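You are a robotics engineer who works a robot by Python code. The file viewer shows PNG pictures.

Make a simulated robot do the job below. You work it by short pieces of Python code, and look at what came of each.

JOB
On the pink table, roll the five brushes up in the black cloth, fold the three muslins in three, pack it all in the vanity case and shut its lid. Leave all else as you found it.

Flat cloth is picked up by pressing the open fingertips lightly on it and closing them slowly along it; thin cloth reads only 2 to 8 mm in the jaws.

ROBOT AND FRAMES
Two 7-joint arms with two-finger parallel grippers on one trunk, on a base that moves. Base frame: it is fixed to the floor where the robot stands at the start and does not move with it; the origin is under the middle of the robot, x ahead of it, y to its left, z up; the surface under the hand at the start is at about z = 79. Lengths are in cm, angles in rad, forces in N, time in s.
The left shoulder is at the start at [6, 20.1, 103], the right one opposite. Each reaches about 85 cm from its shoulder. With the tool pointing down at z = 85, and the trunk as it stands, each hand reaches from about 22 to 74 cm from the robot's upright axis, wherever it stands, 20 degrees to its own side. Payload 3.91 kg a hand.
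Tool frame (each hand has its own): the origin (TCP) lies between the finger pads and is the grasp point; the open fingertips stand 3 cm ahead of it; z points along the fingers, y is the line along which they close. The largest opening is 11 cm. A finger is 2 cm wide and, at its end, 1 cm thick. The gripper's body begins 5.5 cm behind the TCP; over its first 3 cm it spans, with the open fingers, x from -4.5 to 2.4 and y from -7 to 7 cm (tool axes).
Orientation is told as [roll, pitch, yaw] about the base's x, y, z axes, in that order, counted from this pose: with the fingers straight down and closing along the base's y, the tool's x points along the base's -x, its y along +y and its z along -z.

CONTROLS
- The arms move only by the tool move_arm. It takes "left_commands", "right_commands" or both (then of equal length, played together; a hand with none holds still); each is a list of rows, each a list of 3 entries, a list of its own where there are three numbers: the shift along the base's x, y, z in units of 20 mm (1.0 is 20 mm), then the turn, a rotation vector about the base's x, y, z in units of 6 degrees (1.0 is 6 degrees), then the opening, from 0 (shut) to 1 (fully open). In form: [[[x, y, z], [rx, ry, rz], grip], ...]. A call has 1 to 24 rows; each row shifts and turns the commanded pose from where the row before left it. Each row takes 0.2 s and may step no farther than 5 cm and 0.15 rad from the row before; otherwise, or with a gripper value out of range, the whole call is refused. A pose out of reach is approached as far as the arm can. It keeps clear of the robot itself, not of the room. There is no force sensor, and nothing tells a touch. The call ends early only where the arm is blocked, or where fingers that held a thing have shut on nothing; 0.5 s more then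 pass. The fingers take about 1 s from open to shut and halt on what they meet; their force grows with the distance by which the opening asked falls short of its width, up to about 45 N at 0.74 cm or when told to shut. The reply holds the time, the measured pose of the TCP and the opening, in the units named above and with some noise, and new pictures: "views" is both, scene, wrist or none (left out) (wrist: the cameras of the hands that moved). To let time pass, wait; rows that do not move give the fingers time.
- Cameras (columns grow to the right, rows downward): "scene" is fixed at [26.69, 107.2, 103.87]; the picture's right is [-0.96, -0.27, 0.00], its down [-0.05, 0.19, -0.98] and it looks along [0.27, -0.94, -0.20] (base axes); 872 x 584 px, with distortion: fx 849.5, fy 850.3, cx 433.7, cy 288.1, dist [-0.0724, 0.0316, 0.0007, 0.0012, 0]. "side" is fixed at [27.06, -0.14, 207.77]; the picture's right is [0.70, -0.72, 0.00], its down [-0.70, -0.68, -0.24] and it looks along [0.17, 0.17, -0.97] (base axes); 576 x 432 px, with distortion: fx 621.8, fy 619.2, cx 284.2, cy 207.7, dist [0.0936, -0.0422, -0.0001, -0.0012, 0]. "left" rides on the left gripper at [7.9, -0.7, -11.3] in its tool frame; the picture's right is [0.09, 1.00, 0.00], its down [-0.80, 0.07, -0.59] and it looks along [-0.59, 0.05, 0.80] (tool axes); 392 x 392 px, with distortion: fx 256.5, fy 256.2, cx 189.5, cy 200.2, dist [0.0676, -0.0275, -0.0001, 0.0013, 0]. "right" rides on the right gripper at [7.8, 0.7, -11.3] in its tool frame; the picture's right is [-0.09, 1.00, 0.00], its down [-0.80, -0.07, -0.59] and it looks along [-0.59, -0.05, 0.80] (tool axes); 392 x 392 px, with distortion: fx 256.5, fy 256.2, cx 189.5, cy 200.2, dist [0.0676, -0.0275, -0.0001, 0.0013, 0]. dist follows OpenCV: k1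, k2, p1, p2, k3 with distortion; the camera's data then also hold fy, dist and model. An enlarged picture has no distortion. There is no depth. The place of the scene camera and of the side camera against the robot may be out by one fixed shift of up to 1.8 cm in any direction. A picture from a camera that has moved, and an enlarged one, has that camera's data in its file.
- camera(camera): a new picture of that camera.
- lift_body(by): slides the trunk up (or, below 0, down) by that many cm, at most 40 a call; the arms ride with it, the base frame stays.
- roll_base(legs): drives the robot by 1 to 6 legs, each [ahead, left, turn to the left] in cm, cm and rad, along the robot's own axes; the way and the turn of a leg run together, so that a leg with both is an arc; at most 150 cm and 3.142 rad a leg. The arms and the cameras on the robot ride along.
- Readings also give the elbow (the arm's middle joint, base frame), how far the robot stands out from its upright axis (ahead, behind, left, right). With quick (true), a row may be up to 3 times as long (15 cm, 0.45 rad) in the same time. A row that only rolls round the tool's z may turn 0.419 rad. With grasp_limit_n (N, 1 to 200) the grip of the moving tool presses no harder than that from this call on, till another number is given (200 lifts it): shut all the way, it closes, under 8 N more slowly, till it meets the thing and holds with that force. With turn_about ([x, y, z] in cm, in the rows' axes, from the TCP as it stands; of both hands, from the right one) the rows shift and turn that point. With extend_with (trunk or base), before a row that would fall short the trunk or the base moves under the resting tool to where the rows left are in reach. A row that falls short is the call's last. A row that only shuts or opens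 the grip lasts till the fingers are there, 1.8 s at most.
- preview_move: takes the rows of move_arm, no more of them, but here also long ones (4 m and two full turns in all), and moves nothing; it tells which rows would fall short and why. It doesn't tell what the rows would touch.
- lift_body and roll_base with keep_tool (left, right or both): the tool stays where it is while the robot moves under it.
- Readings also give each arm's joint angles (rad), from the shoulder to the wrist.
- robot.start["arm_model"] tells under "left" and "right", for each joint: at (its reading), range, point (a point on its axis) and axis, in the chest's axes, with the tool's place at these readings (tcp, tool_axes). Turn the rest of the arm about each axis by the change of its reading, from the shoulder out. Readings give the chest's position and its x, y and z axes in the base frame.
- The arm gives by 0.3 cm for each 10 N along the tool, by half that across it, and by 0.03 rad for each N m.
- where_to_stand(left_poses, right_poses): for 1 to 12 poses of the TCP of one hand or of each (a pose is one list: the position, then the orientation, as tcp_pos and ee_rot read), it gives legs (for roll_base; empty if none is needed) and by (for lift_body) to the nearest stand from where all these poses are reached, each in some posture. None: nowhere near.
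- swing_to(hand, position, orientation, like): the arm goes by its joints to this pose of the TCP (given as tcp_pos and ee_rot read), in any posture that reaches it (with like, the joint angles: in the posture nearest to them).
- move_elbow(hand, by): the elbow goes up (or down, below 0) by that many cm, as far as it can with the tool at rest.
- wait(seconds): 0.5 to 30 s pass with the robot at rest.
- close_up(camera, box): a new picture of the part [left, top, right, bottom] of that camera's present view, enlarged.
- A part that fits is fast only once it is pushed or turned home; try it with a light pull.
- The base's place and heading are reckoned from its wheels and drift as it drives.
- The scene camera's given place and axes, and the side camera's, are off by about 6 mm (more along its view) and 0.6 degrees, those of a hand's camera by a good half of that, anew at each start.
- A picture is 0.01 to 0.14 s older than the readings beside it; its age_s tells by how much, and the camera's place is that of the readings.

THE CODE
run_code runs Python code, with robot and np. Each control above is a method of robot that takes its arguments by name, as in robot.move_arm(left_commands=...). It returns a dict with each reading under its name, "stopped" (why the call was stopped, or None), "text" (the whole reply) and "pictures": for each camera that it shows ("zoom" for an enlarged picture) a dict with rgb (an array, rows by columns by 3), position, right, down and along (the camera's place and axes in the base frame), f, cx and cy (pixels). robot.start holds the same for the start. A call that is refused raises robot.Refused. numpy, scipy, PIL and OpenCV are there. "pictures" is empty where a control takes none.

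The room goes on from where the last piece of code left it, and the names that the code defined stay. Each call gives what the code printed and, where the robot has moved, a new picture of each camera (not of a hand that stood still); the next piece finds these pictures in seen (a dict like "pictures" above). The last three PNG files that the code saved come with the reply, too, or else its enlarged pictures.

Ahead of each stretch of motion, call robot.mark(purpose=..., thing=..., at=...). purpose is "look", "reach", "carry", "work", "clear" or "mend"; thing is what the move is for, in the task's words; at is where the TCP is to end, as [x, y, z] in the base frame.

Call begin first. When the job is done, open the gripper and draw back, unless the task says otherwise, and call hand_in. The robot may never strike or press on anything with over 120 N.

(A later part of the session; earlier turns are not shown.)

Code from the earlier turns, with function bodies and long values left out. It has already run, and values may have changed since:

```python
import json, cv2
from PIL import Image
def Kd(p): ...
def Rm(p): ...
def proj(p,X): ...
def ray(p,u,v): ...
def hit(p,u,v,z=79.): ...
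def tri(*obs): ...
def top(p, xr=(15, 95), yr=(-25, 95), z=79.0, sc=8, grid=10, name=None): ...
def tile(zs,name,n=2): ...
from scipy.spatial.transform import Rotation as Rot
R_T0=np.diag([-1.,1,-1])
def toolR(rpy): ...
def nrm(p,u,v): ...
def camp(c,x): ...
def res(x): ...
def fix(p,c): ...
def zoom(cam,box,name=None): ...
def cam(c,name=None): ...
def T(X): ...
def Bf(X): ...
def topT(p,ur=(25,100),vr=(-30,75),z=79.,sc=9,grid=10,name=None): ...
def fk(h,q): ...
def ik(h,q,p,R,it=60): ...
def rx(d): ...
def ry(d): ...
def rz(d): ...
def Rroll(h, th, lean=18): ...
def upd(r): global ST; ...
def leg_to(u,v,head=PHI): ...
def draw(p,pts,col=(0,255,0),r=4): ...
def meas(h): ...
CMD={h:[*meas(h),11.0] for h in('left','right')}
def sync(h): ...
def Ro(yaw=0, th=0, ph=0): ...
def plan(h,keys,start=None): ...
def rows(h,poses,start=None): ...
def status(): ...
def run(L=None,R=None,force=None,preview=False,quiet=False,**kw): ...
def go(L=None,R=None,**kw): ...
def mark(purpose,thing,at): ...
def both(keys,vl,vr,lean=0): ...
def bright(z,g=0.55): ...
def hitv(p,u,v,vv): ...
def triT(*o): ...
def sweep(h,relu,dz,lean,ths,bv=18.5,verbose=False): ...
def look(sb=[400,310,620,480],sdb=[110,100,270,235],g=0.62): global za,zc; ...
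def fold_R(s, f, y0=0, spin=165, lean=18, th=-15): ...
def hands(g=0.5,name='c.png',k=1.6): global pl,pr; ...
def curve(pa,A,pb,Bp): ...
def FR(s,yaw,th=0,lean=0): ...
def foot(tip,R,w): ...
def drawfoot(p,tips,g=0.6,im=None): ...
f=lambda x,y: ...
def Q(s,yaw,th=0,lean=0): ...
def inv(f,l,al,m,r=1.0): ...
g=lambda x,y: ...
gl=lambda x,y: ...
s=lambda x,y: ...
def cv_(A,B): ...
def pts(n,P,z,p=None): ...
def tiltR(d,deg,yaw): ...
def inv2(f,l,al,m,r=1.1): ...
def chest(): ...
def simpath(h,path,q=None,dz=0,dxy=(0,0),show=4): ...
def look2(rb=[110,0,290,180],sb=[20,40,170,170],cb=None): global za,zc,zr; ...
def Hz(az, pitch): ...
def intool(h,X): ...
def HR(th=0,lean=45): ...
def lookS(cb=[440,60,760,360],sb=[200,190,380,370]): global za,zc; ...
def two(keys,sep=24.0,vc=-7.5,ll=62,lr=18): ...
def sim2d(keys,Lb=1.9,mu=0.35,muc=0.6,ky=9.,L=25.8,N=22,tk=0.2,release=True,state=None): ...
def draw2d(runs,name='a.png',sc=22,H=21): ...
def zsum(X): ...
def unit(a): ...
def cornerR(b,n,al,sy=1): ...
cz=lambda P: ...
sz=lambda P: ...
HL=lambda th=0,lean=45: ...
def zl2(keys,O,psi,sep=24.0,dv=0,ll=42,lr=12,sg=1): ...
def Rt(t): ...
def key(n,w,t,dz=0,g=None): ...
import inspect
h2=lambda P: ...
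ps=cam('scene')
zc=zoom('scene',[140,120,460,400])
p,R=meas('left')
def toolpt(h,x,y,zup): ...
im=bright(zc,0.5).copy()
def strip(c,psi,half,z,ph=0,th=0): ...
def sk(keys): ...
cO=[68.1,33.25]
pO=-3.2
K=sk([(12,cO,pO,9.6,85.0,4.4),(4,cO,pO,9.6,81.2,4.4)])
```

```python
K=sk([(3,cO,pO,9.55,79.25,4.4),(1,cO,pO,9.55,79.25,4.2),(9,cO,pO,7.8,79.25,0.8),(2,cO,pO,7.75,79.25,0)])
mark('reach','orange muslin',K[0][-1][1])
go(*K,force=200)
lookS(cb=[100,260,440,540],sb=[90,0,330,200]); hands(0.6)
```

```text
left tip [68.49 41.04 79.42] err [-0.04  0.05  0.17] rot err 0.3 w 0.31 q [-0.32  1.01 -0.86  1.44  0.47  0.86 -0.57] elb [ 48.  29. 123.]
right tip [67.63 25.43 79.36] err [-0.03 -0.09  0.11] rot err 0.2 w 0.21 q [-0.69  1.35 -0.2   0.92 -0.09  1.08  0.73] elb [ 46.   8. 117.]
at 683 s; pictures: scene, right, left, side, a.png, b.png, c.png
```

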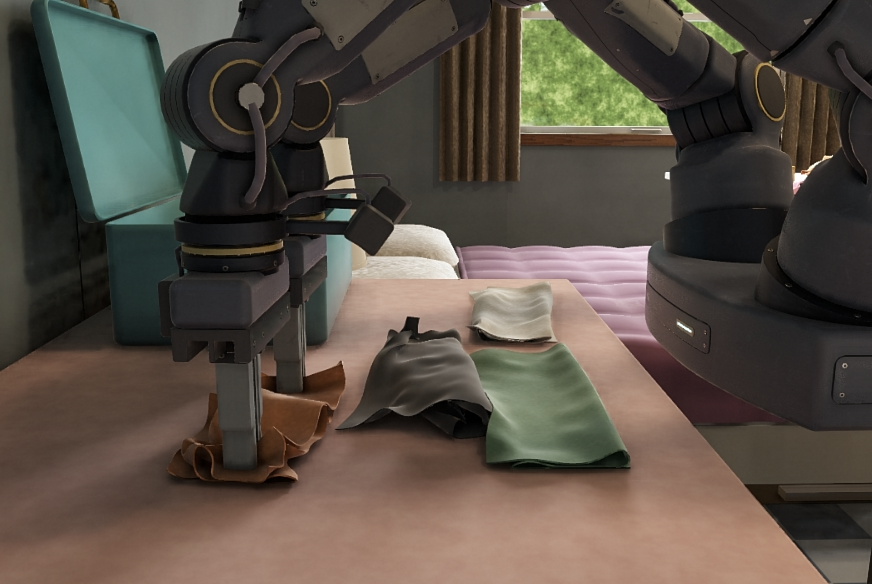

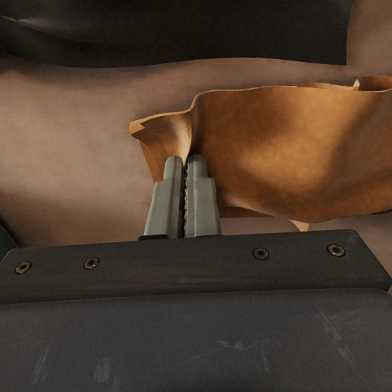

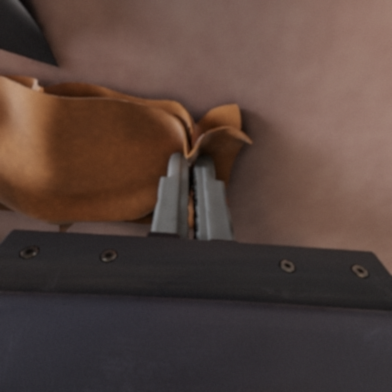

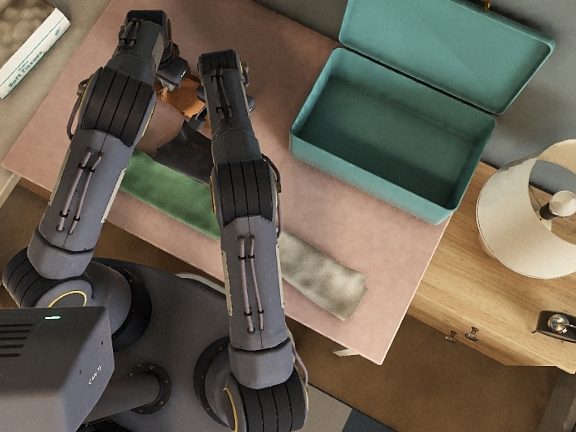

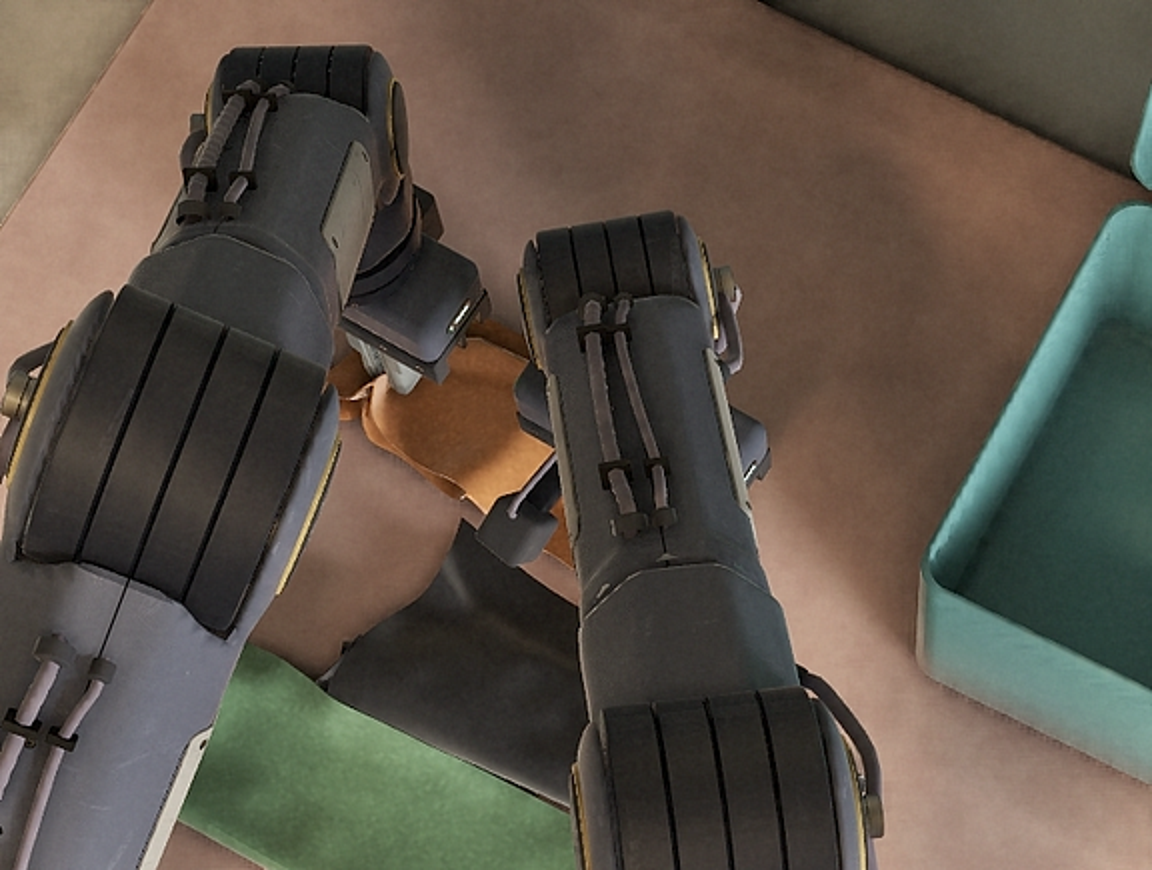

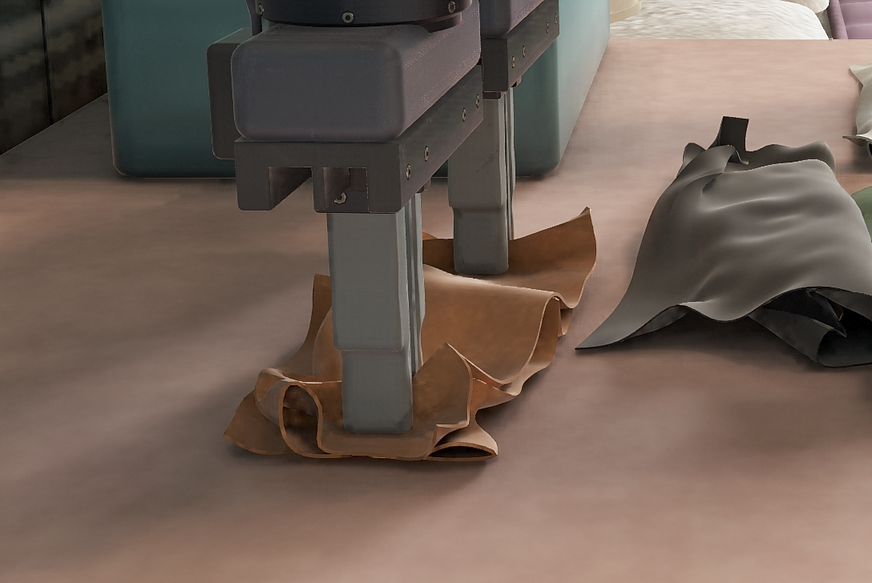

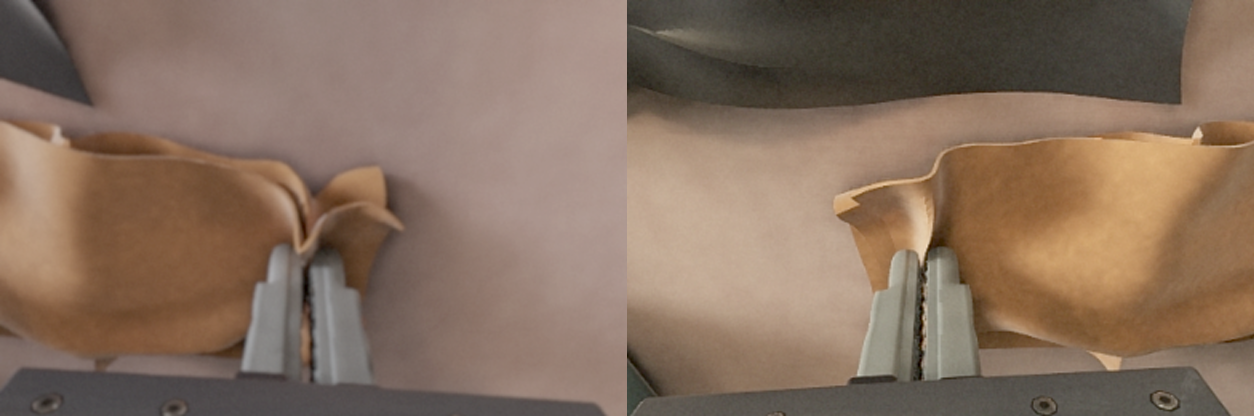

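```python
K=sk([(2,cO,pO,8.0,80.3,0),(3,cO,pO,8.4,83.0,0)])
mark('carry','orange muslin',K[0][-1][1])
go(*K)
lookS(cb=[100,260,440,540],sb=[90,0,330,200]); hands(0.6)
```

```text
left tip [68.49 41.55 83.03] err [-0.08 -0.09  0.03] rot err 0.1 w 0.31 q [-0.35  0.94 -0.89  1.43  0.43  0.94 -0.55] elb [ 46.  29. 125.]
right tip [67.58 24.97 83.17] err [-0.06  0.1   0.17] rot err 0.4 w 0.21 q [-0.7   1.27 -0.2   0.94 -0.09  1.14  0.73] elb [ 45.   7. 120.]
at 684 s; pictures: scene, right, left, side, a.png, b.png, c.png
```

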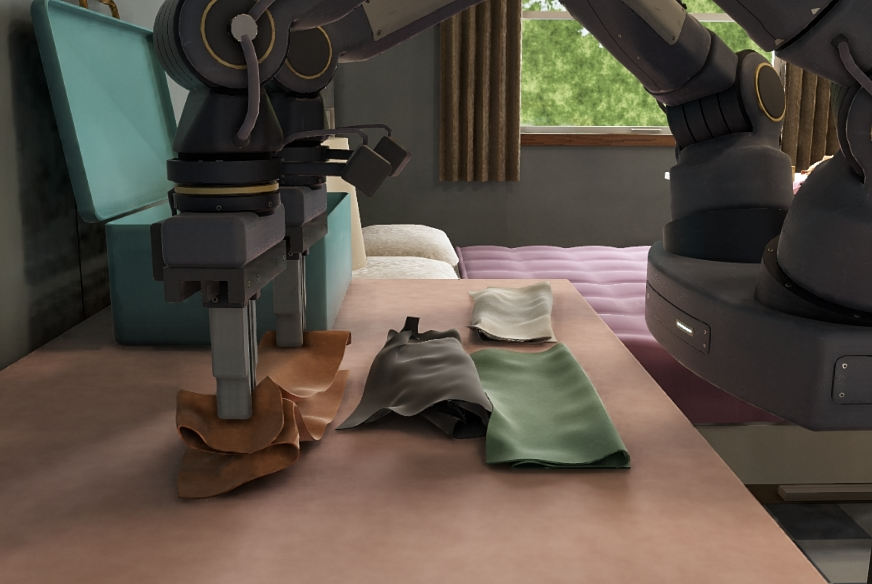

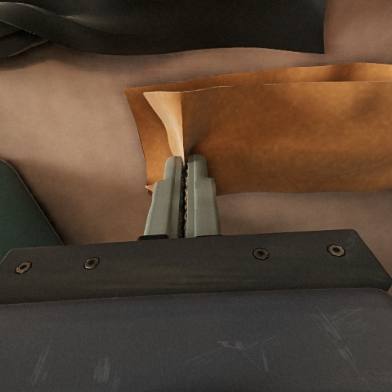

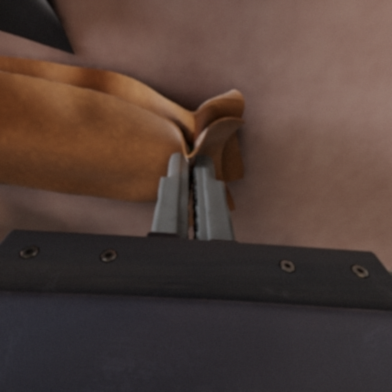

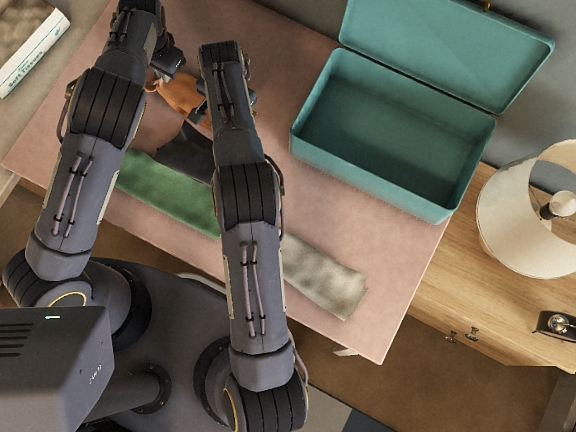

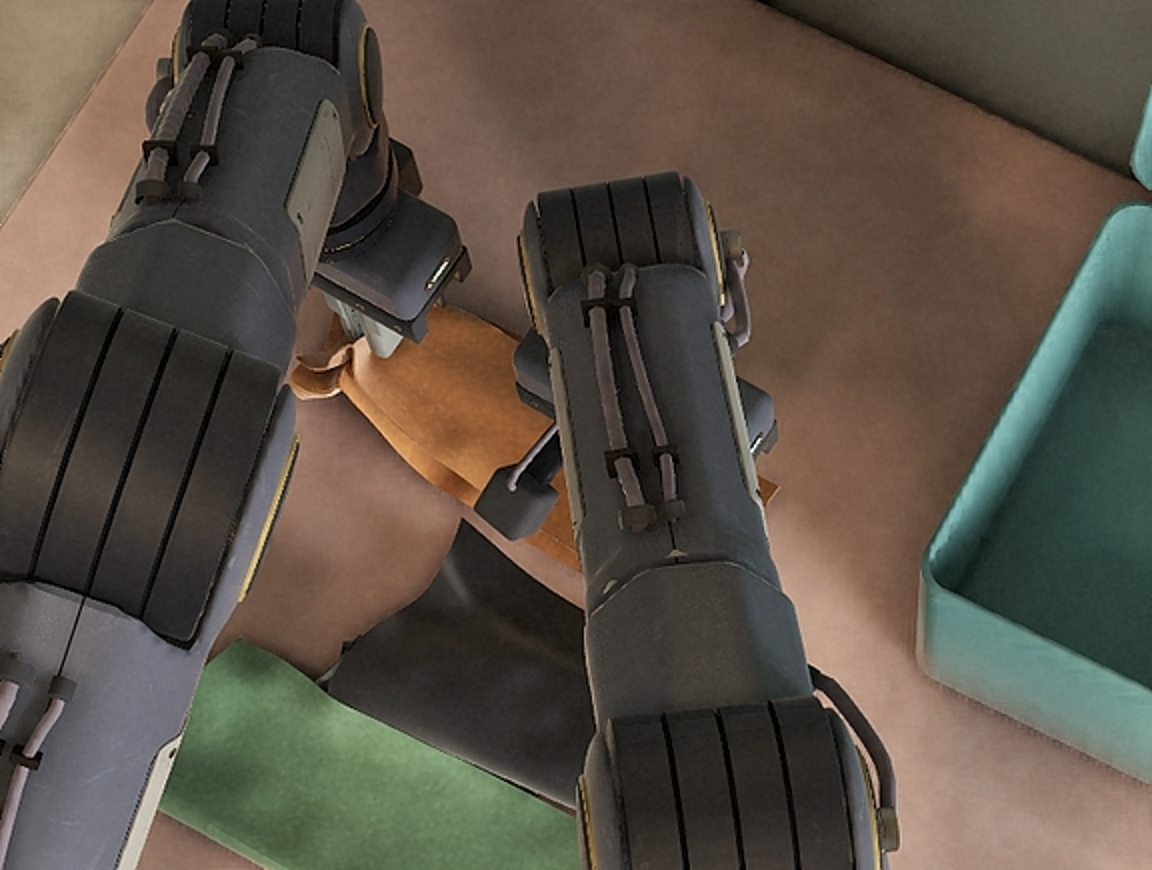

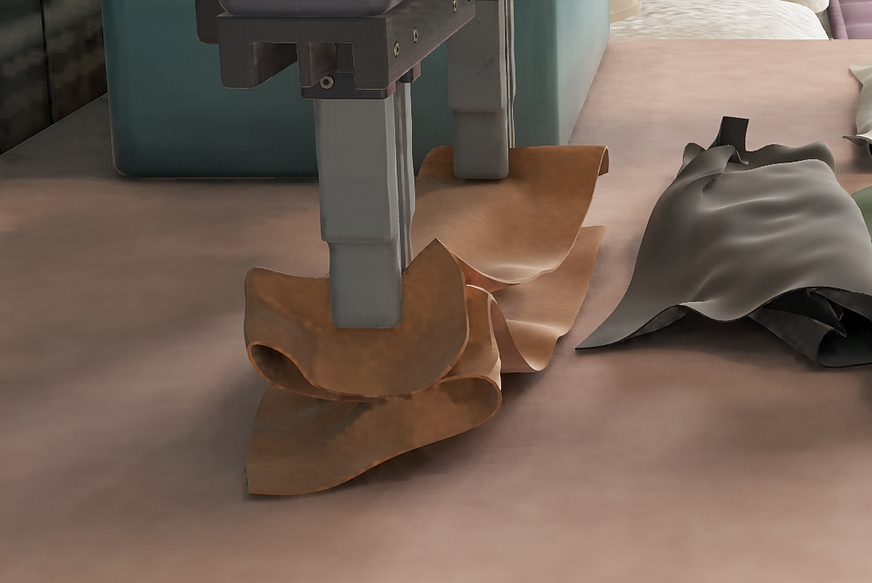

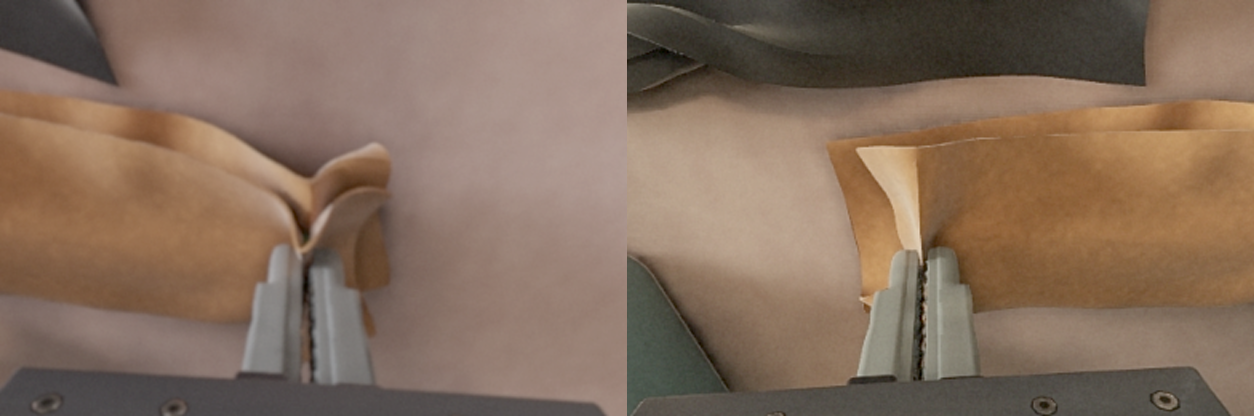

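```python
K=sk([(4,cO,pO,8.35,79.8,0),(2,cO,pO,8.35,79.6,1.2),(5,cO,pO,9.8,79.6,4.4),(3,cO,pO,10.1,83.5,4.4)])
mark('mend','orange muslin',K[0][-1][1])
go(*K)
lookS(cb=[100,260,440,540],sb=[90,0,330,200]); hands(0.6)
```

```text
left tip [68.6  43.39 83.62] err [-0.07  0.05  0.12] rot err 0.1 w 4.41 q [-0.31  0.94 -0.9   1.41  0.43  0.96 -0.58] elb [ 46.  30. 125.]
right tip [67.53 23.14 83.63] err [-0.   -0.03  0.13] rot err 0.3 w 4.41 q [-0.69  1.22 -0.21  1.01 -0.1   1.11  0.71] elb [ 45.   6. 121.]
at 688 s; pictures: scene, right, left, side, a.png, b.png, c.png
```

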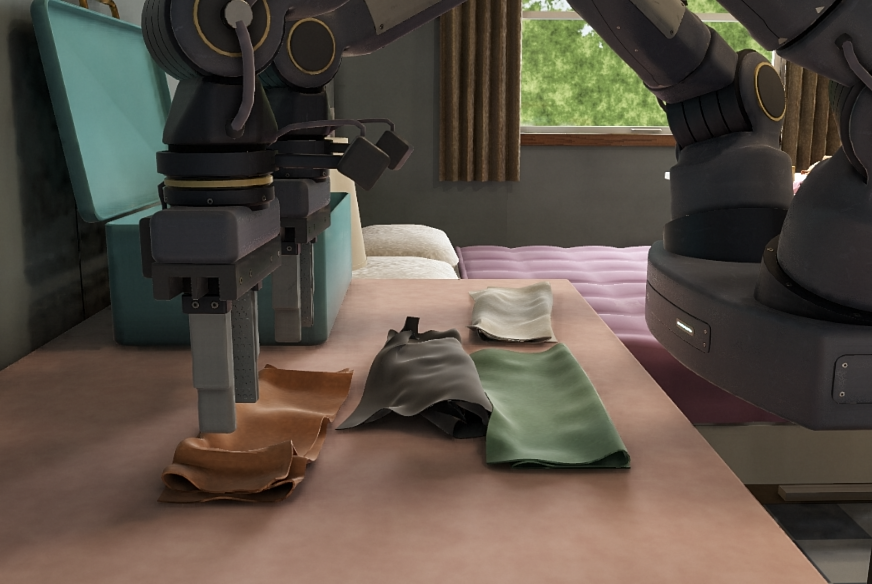

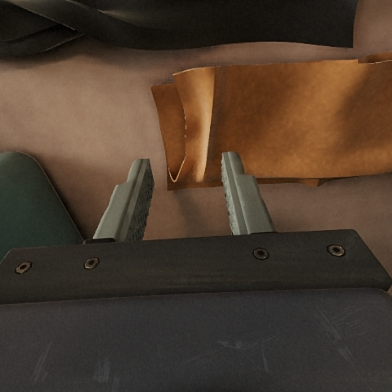

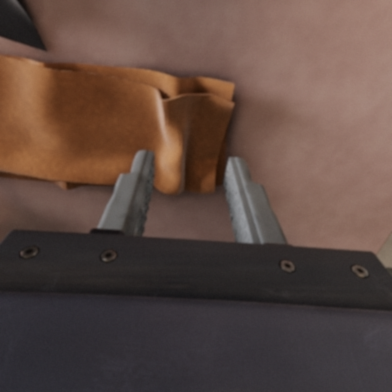

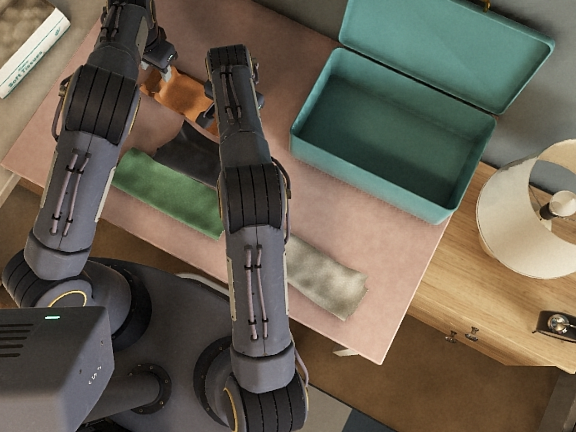

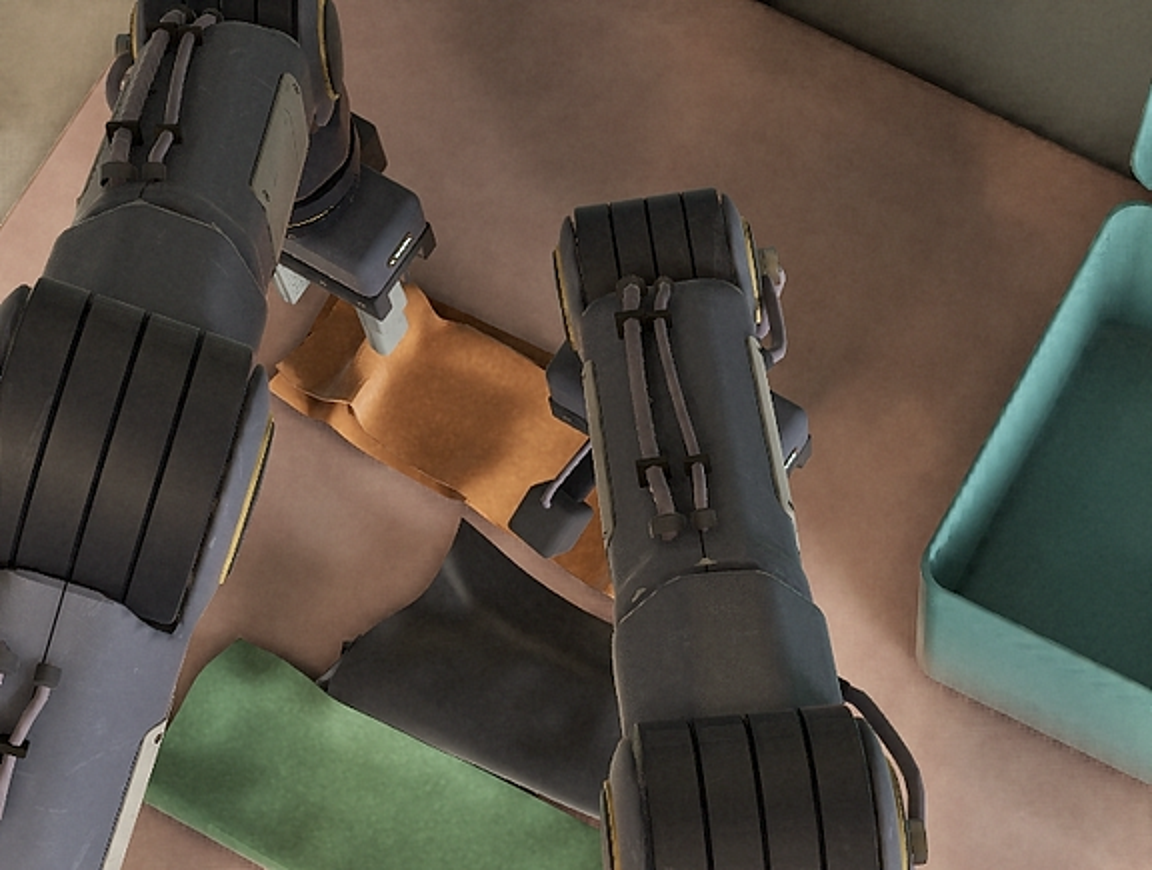

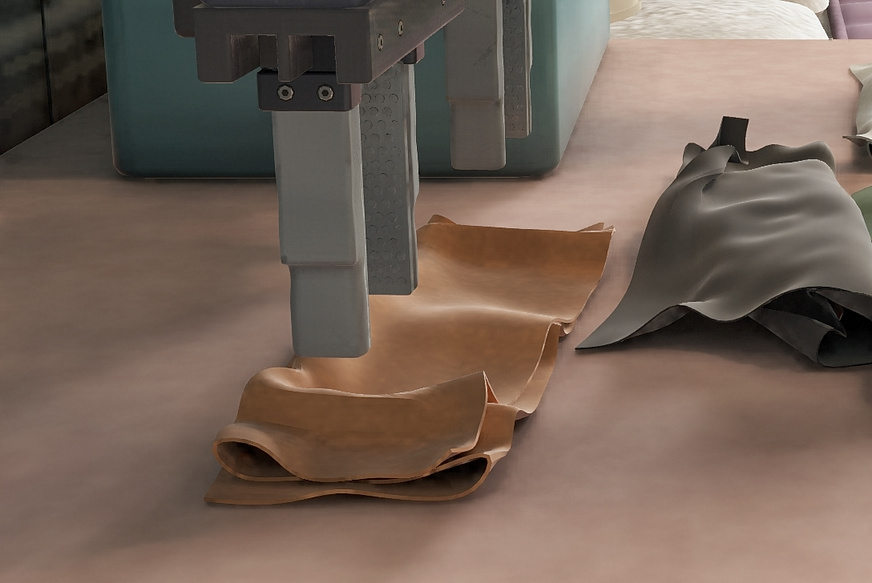

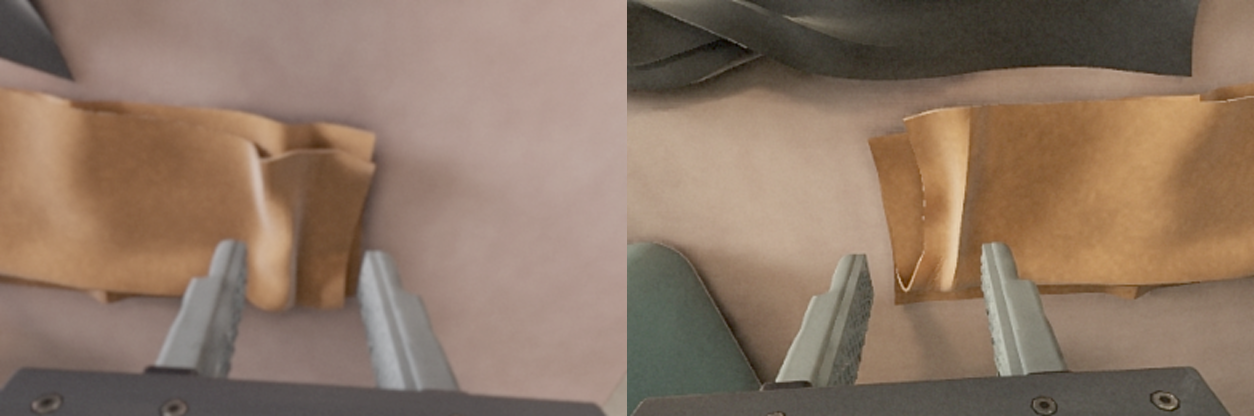

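```python
pr=cam('right'); pl=cam('left')
zr=zoom('right',[120,10,320,210]); zl=zoom('left',[80,20,280,220])
tile([cv2.resize(bright(p,0.6),(700,700),interpolation=cv2.INTER_CUBIC) for p in(zl,zr)],'c.png')
print(zr['rgb'].shape)
pts('R fold corner, top corner, top edge',[(151,86),(173,74),(215,66),(280,62),(355,60),(385,57)],79.8,pr)
pts('R roll edge',[(100,52),(150,55),(200,52),(260,44),(352,47)],79.3,pr)
pts('R far',[(168,190),(175,181),(250,179),(320,184),(385,174)],79.5,pr)
pts('L fold corner, fold edge',[(235,82),(200,76),(176,77),(130,69),(60,63)],79.7,pl)
pts('L top edge',[(233,101),(195,94),(165,99),(150,86),(100,71)],80.6,pl)
pts('L far',[(216,192),(175,193),(120,186),(60,187)],79.6,pl)
za=zoom('side',[120,40,240,130]); Image.fromarray(bright(za,0.9)).resize((1152,864),Image.BICUBIC).save('a.png')
```

```text
(392, 392, 3)
R fold corner, top corner, top edge [(63.2, 21.4), (62.8, 22.9), (62.7, 25.6), (63.1, 29.6), (63.8, 34.1), (63.9, 35.8)]
R roll edge [(61.0, 18.6), (61.6, 21.7), (61.9, 24.8), (62.1, 28.5), (63.1, 34.0)]
R far [(71.7, 20.8), (70.9, 21.5), (71.7, 27.8), (73.1, 33.6), (72.9, 38.6)]
L fold corner, fold edge [(64.4, 46.1), (64.1, 43.9), (64.2, 42.3), (63.9, 39.5), (63.7, 35.3)]
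L top edge [(65.3, 46.0), (65.0, 43.6), (65.3, 41.7), (64.6, 40.8), (63.9, 37.9)]
L far [(73.1, 45.7), (73.3, 42.2), (72.7, 37.6), (72.9, 32.7)]
at 688 s; pictures: c.png, a.png
```

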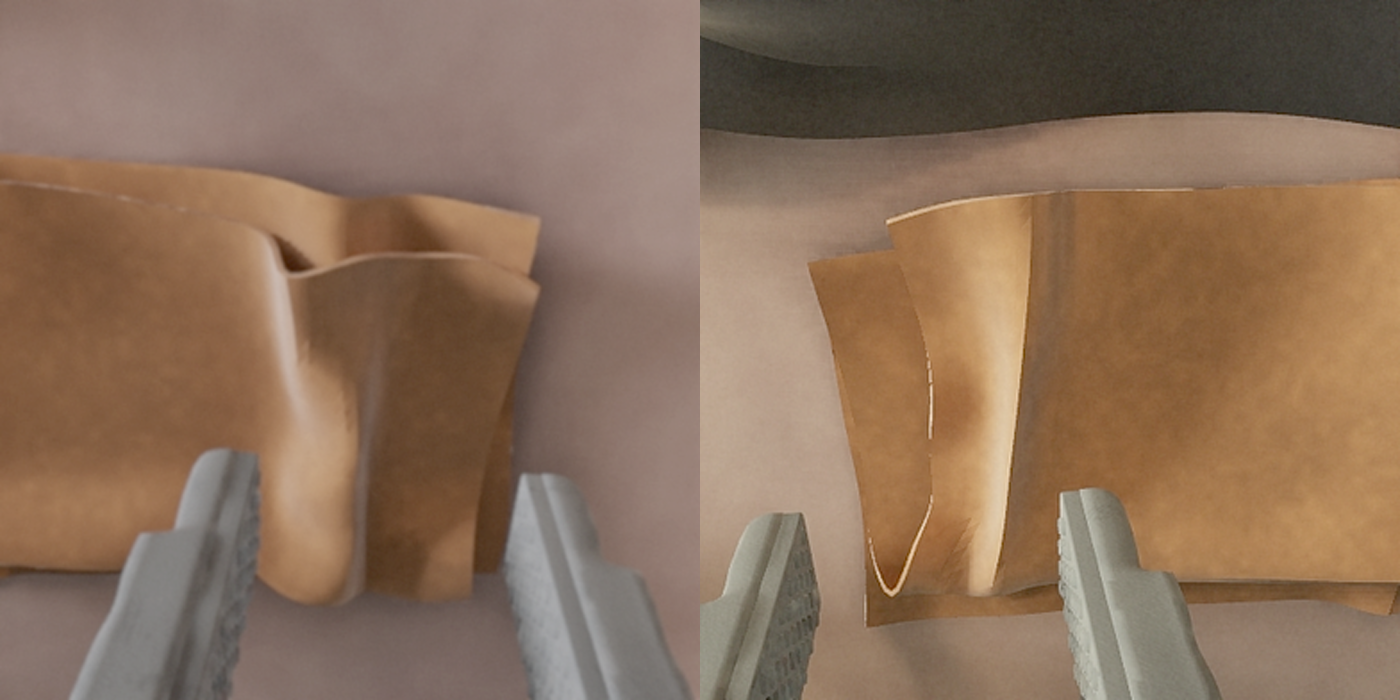

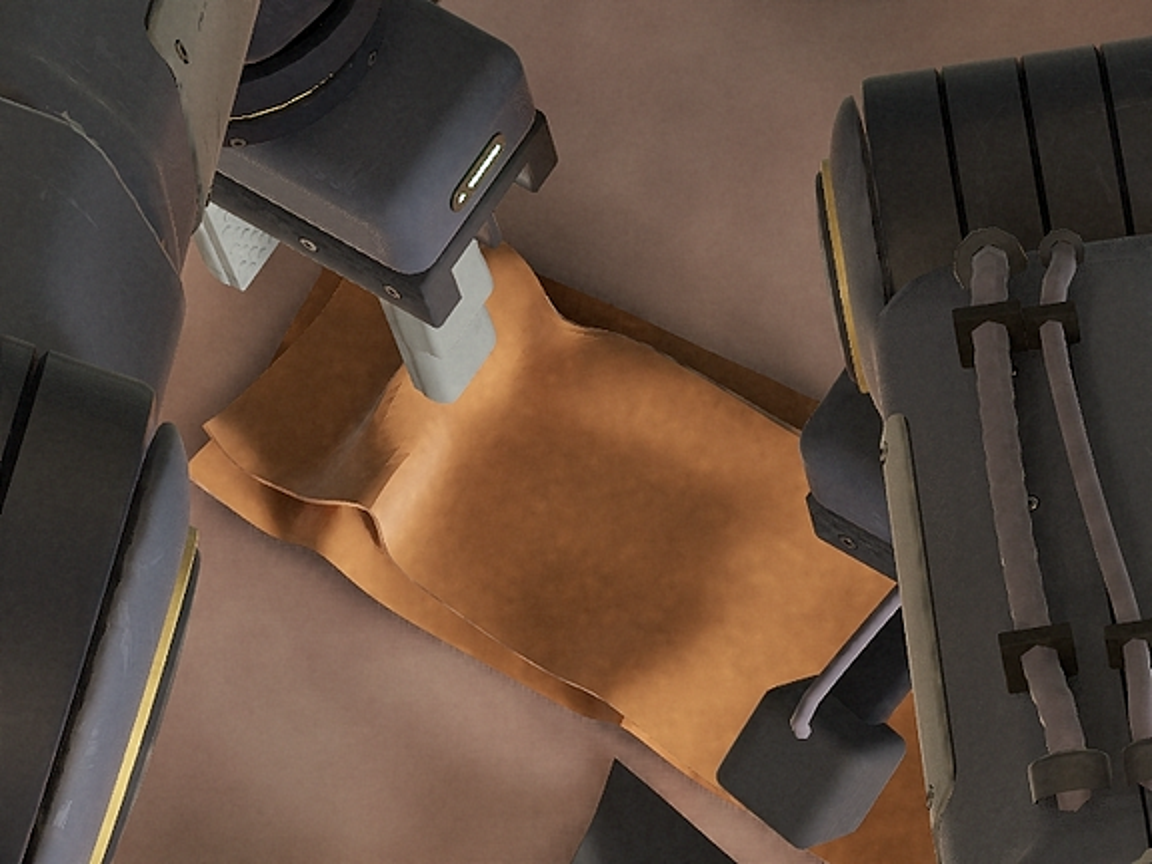

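```python
zc=zoom('scene',[330,305,510,455]); Image.fromarray(bright(zc,0.45)).resize((1308,876),Image.BICUBIC).save('b.png')
za=zoom('side',[135,105,225,185]); zb=zoom('side',[225,150,305,230])
tile([cv2.resize(bright(p,0.55),(800,604),interpolation=cv2.INTER_CUBIC) for p in(za,zb)],'a.png')
zr=zoom('right',[0,0,196,120]); Image.fromarray(bright(zr,0.45)).resize((784,784),Image.BICUBIC).save('c.png')
```

```text
at 688 s; pictures: b.png, a.png, c.png
```

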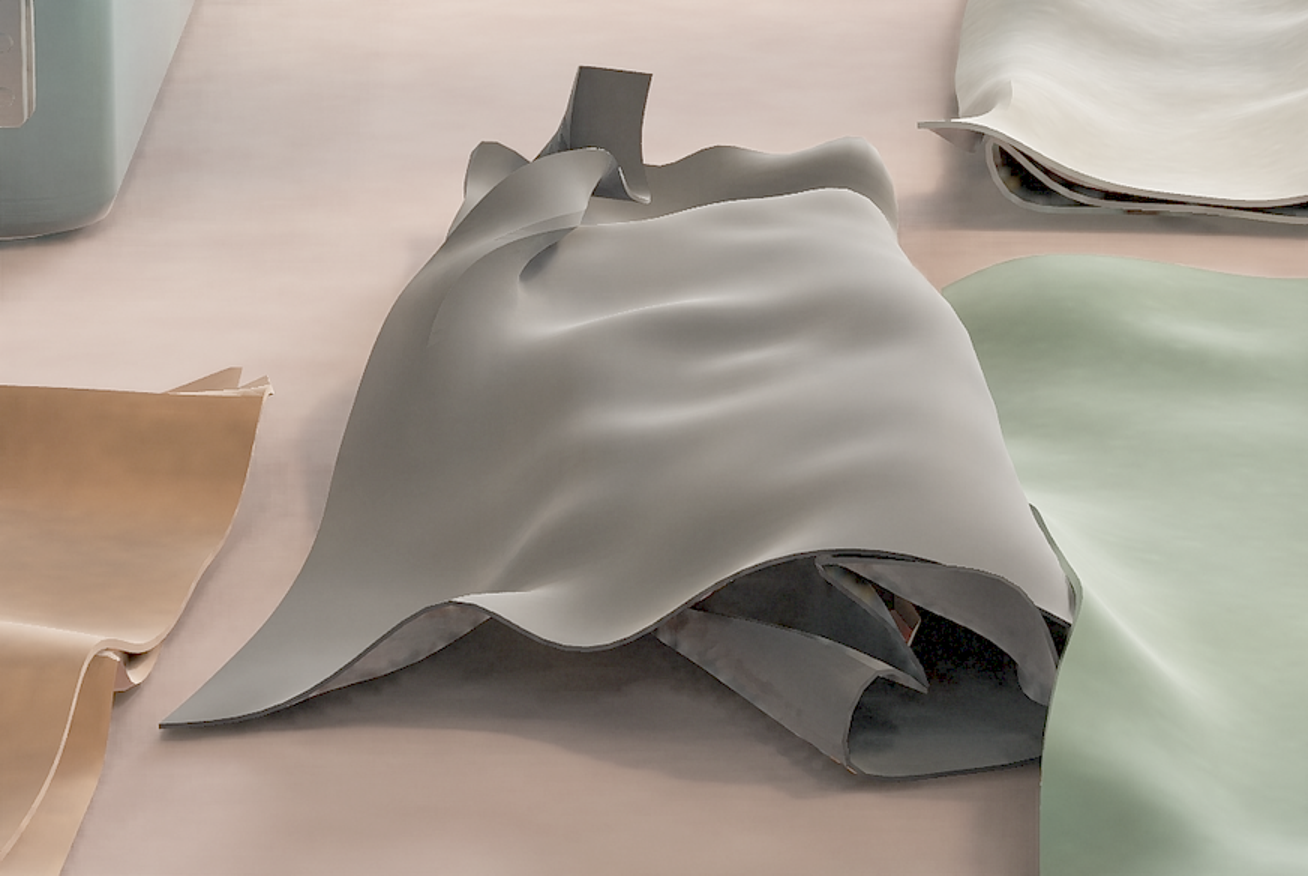

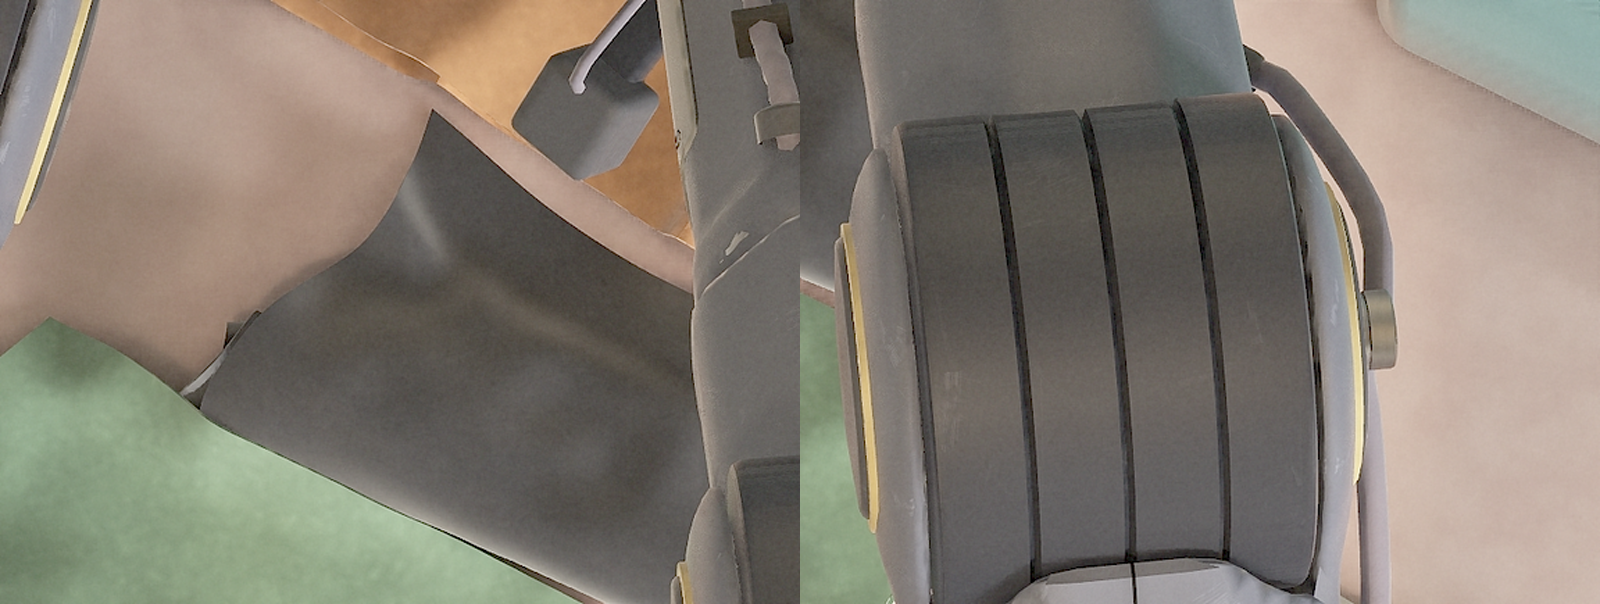

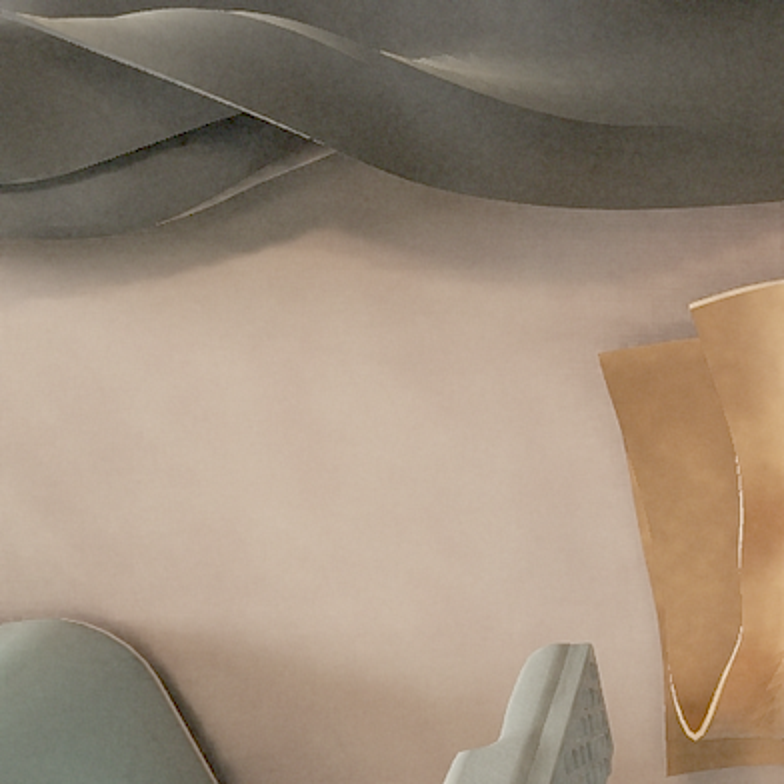

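```python
RE=lambda psi,th=0,ph=0: rz(psi)@ry(th)@rx(-ph)@rz(-90)@R_T0
KL=[(8,[66.3,44.0,84.2],RE(-24,-2),3.6),(4,[65.4,44.2,81.6],RE(-2,-3),3.4)]
KR=[(8,[65.4,23.6,84.2],RE(-24,-2),3.6),(4,[64.55,23.8,81.6],RE(-2,-3),3.4)]
KL[0]=(8,KL[0][1],RE(28,-2),3.6); KR[0]=(8,KR[0][1],RE(28,-2),3.6)
print(np.degrees(Rot.from_matrix(RE(28,-2)@CMD['left'][1].T).as_rotvec()))
mark('mend','orange muslin',KL[-1][1])
go(KL,KR)
lookS(cb=[100,260,440,540],sb=[90,0,330,200]); hands(0.6)
```

```text
[  1.76  -1.13 -58.79]
left tip [65.38 44.17 81.7 ] err [-0.02 -0.03  0.1 ] rot err 0.4 w 3.41 q [-0.11  0.74 -0.53  1.59  0.04  0.73 -1.93] elb [ 43.  38. 127.]
right tip [64.5  23.73 81.7 ] err [-0.05 -0.07  0.1 ] rot err 0.3 w 3.51 q [-0.92  1.25 -0.54  1.19  0.25  0.96  2.12] elb [ 40.  11. 122.]
at 691 s; pictures: scene, right, left, side, a.png, b.png, c.png
```

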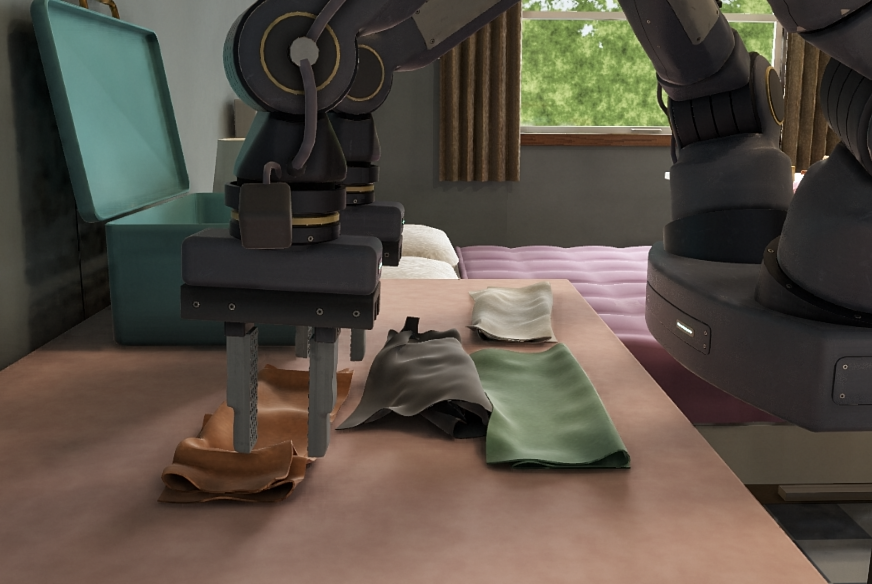

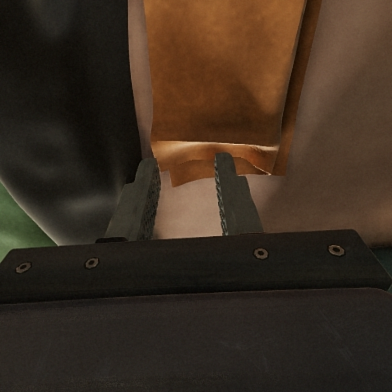

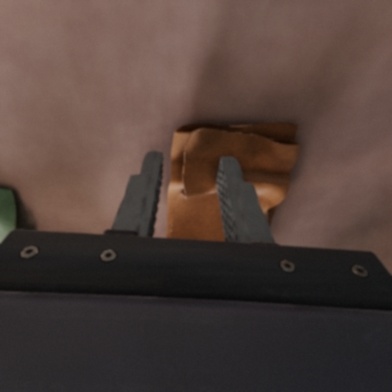

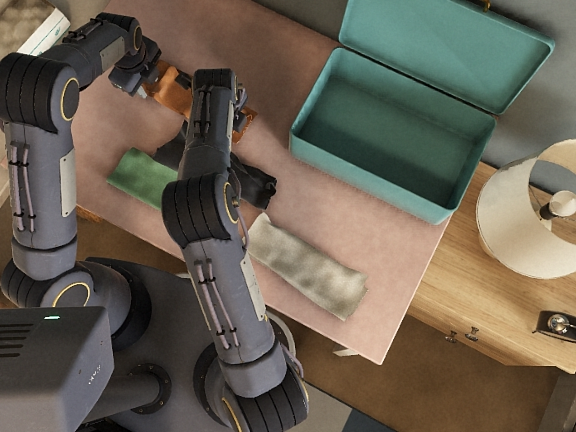

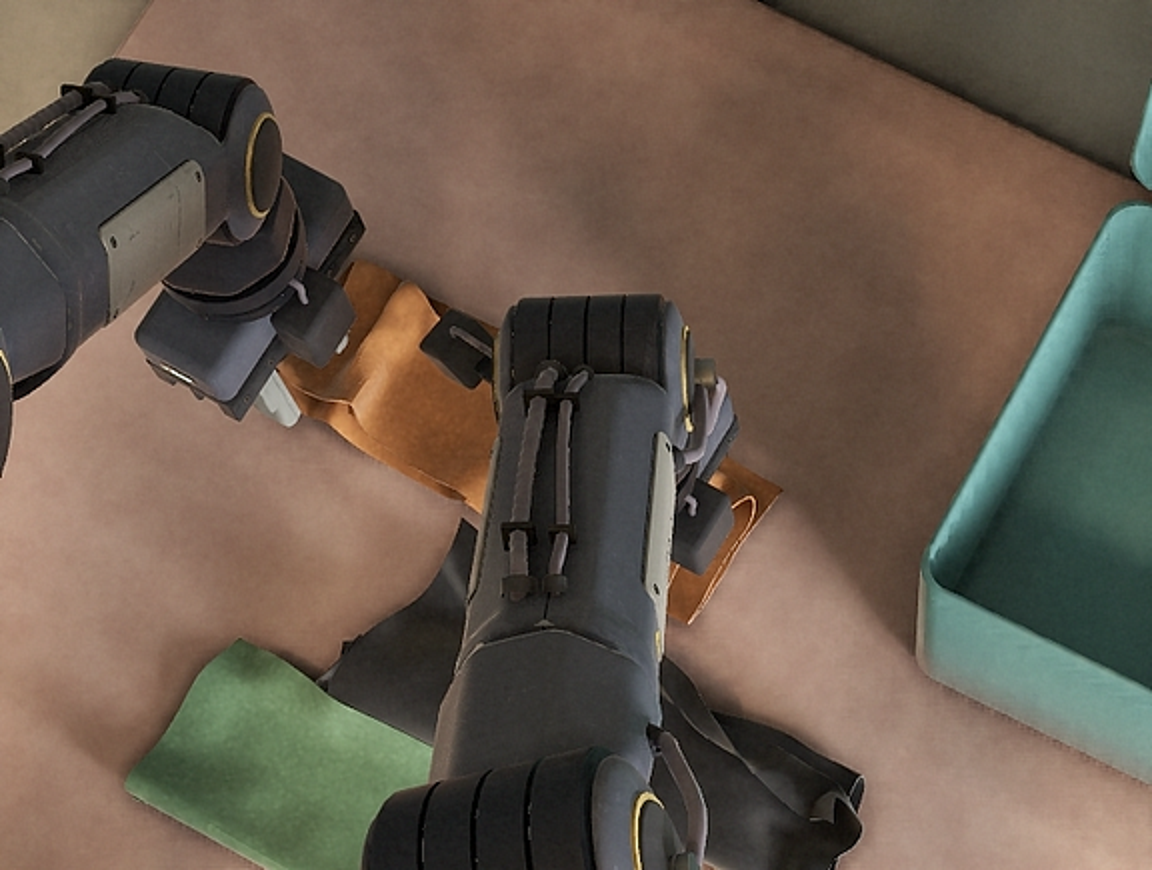

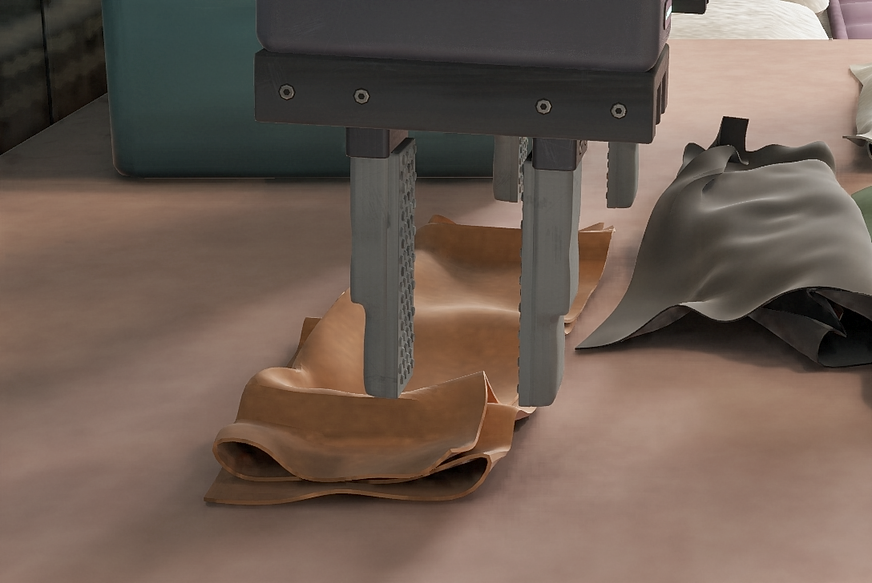

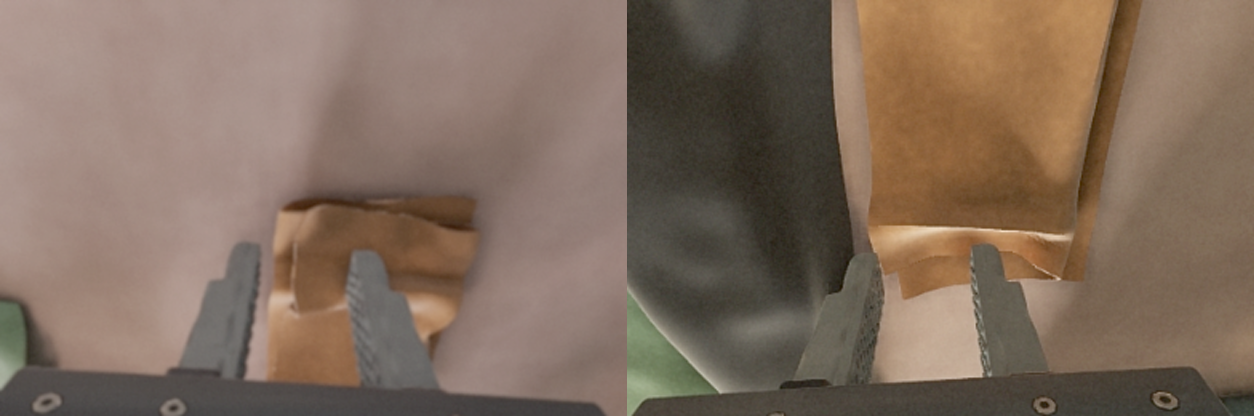

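```python
def feet(p,tip,R,w,g=0.6,k=700,zs=None):
    im=cv2.resize(bright(p,g),(k,k*p['rgb'].shape[0]//p['rgb'].shape[1]),interpolation=cv2.INTER_CUBIC); s=k/p['rgb'].shape[1]
    for sg in(1,-1):
        P=np.array([np.array(tip)+R@np.array([x,sg*y,0]) for x,y in[(-1,w/2),(1,w/2),(1,w/2+1),(-1,w/2+1)]])
        q=proj(p,np.array([Bf(a) for a in P]))*s
        cv2.polylines(im,[q.round().astype(np.int32)],True,(0,255,0),1,cv2.LINE_AA)
    return im
zr=zoom('right',[110,70,270,230]); zl=zoom('left',[120,70,280,230])
tile([feet(zl,[65.4,44.2,79.3],RE(-2,-3),3.4),feet(zr,[64.55,23.8,79.3],RE(-2,-3),3.4)],'c.png')
```

```text
at 691 s; pictures: c.png
```

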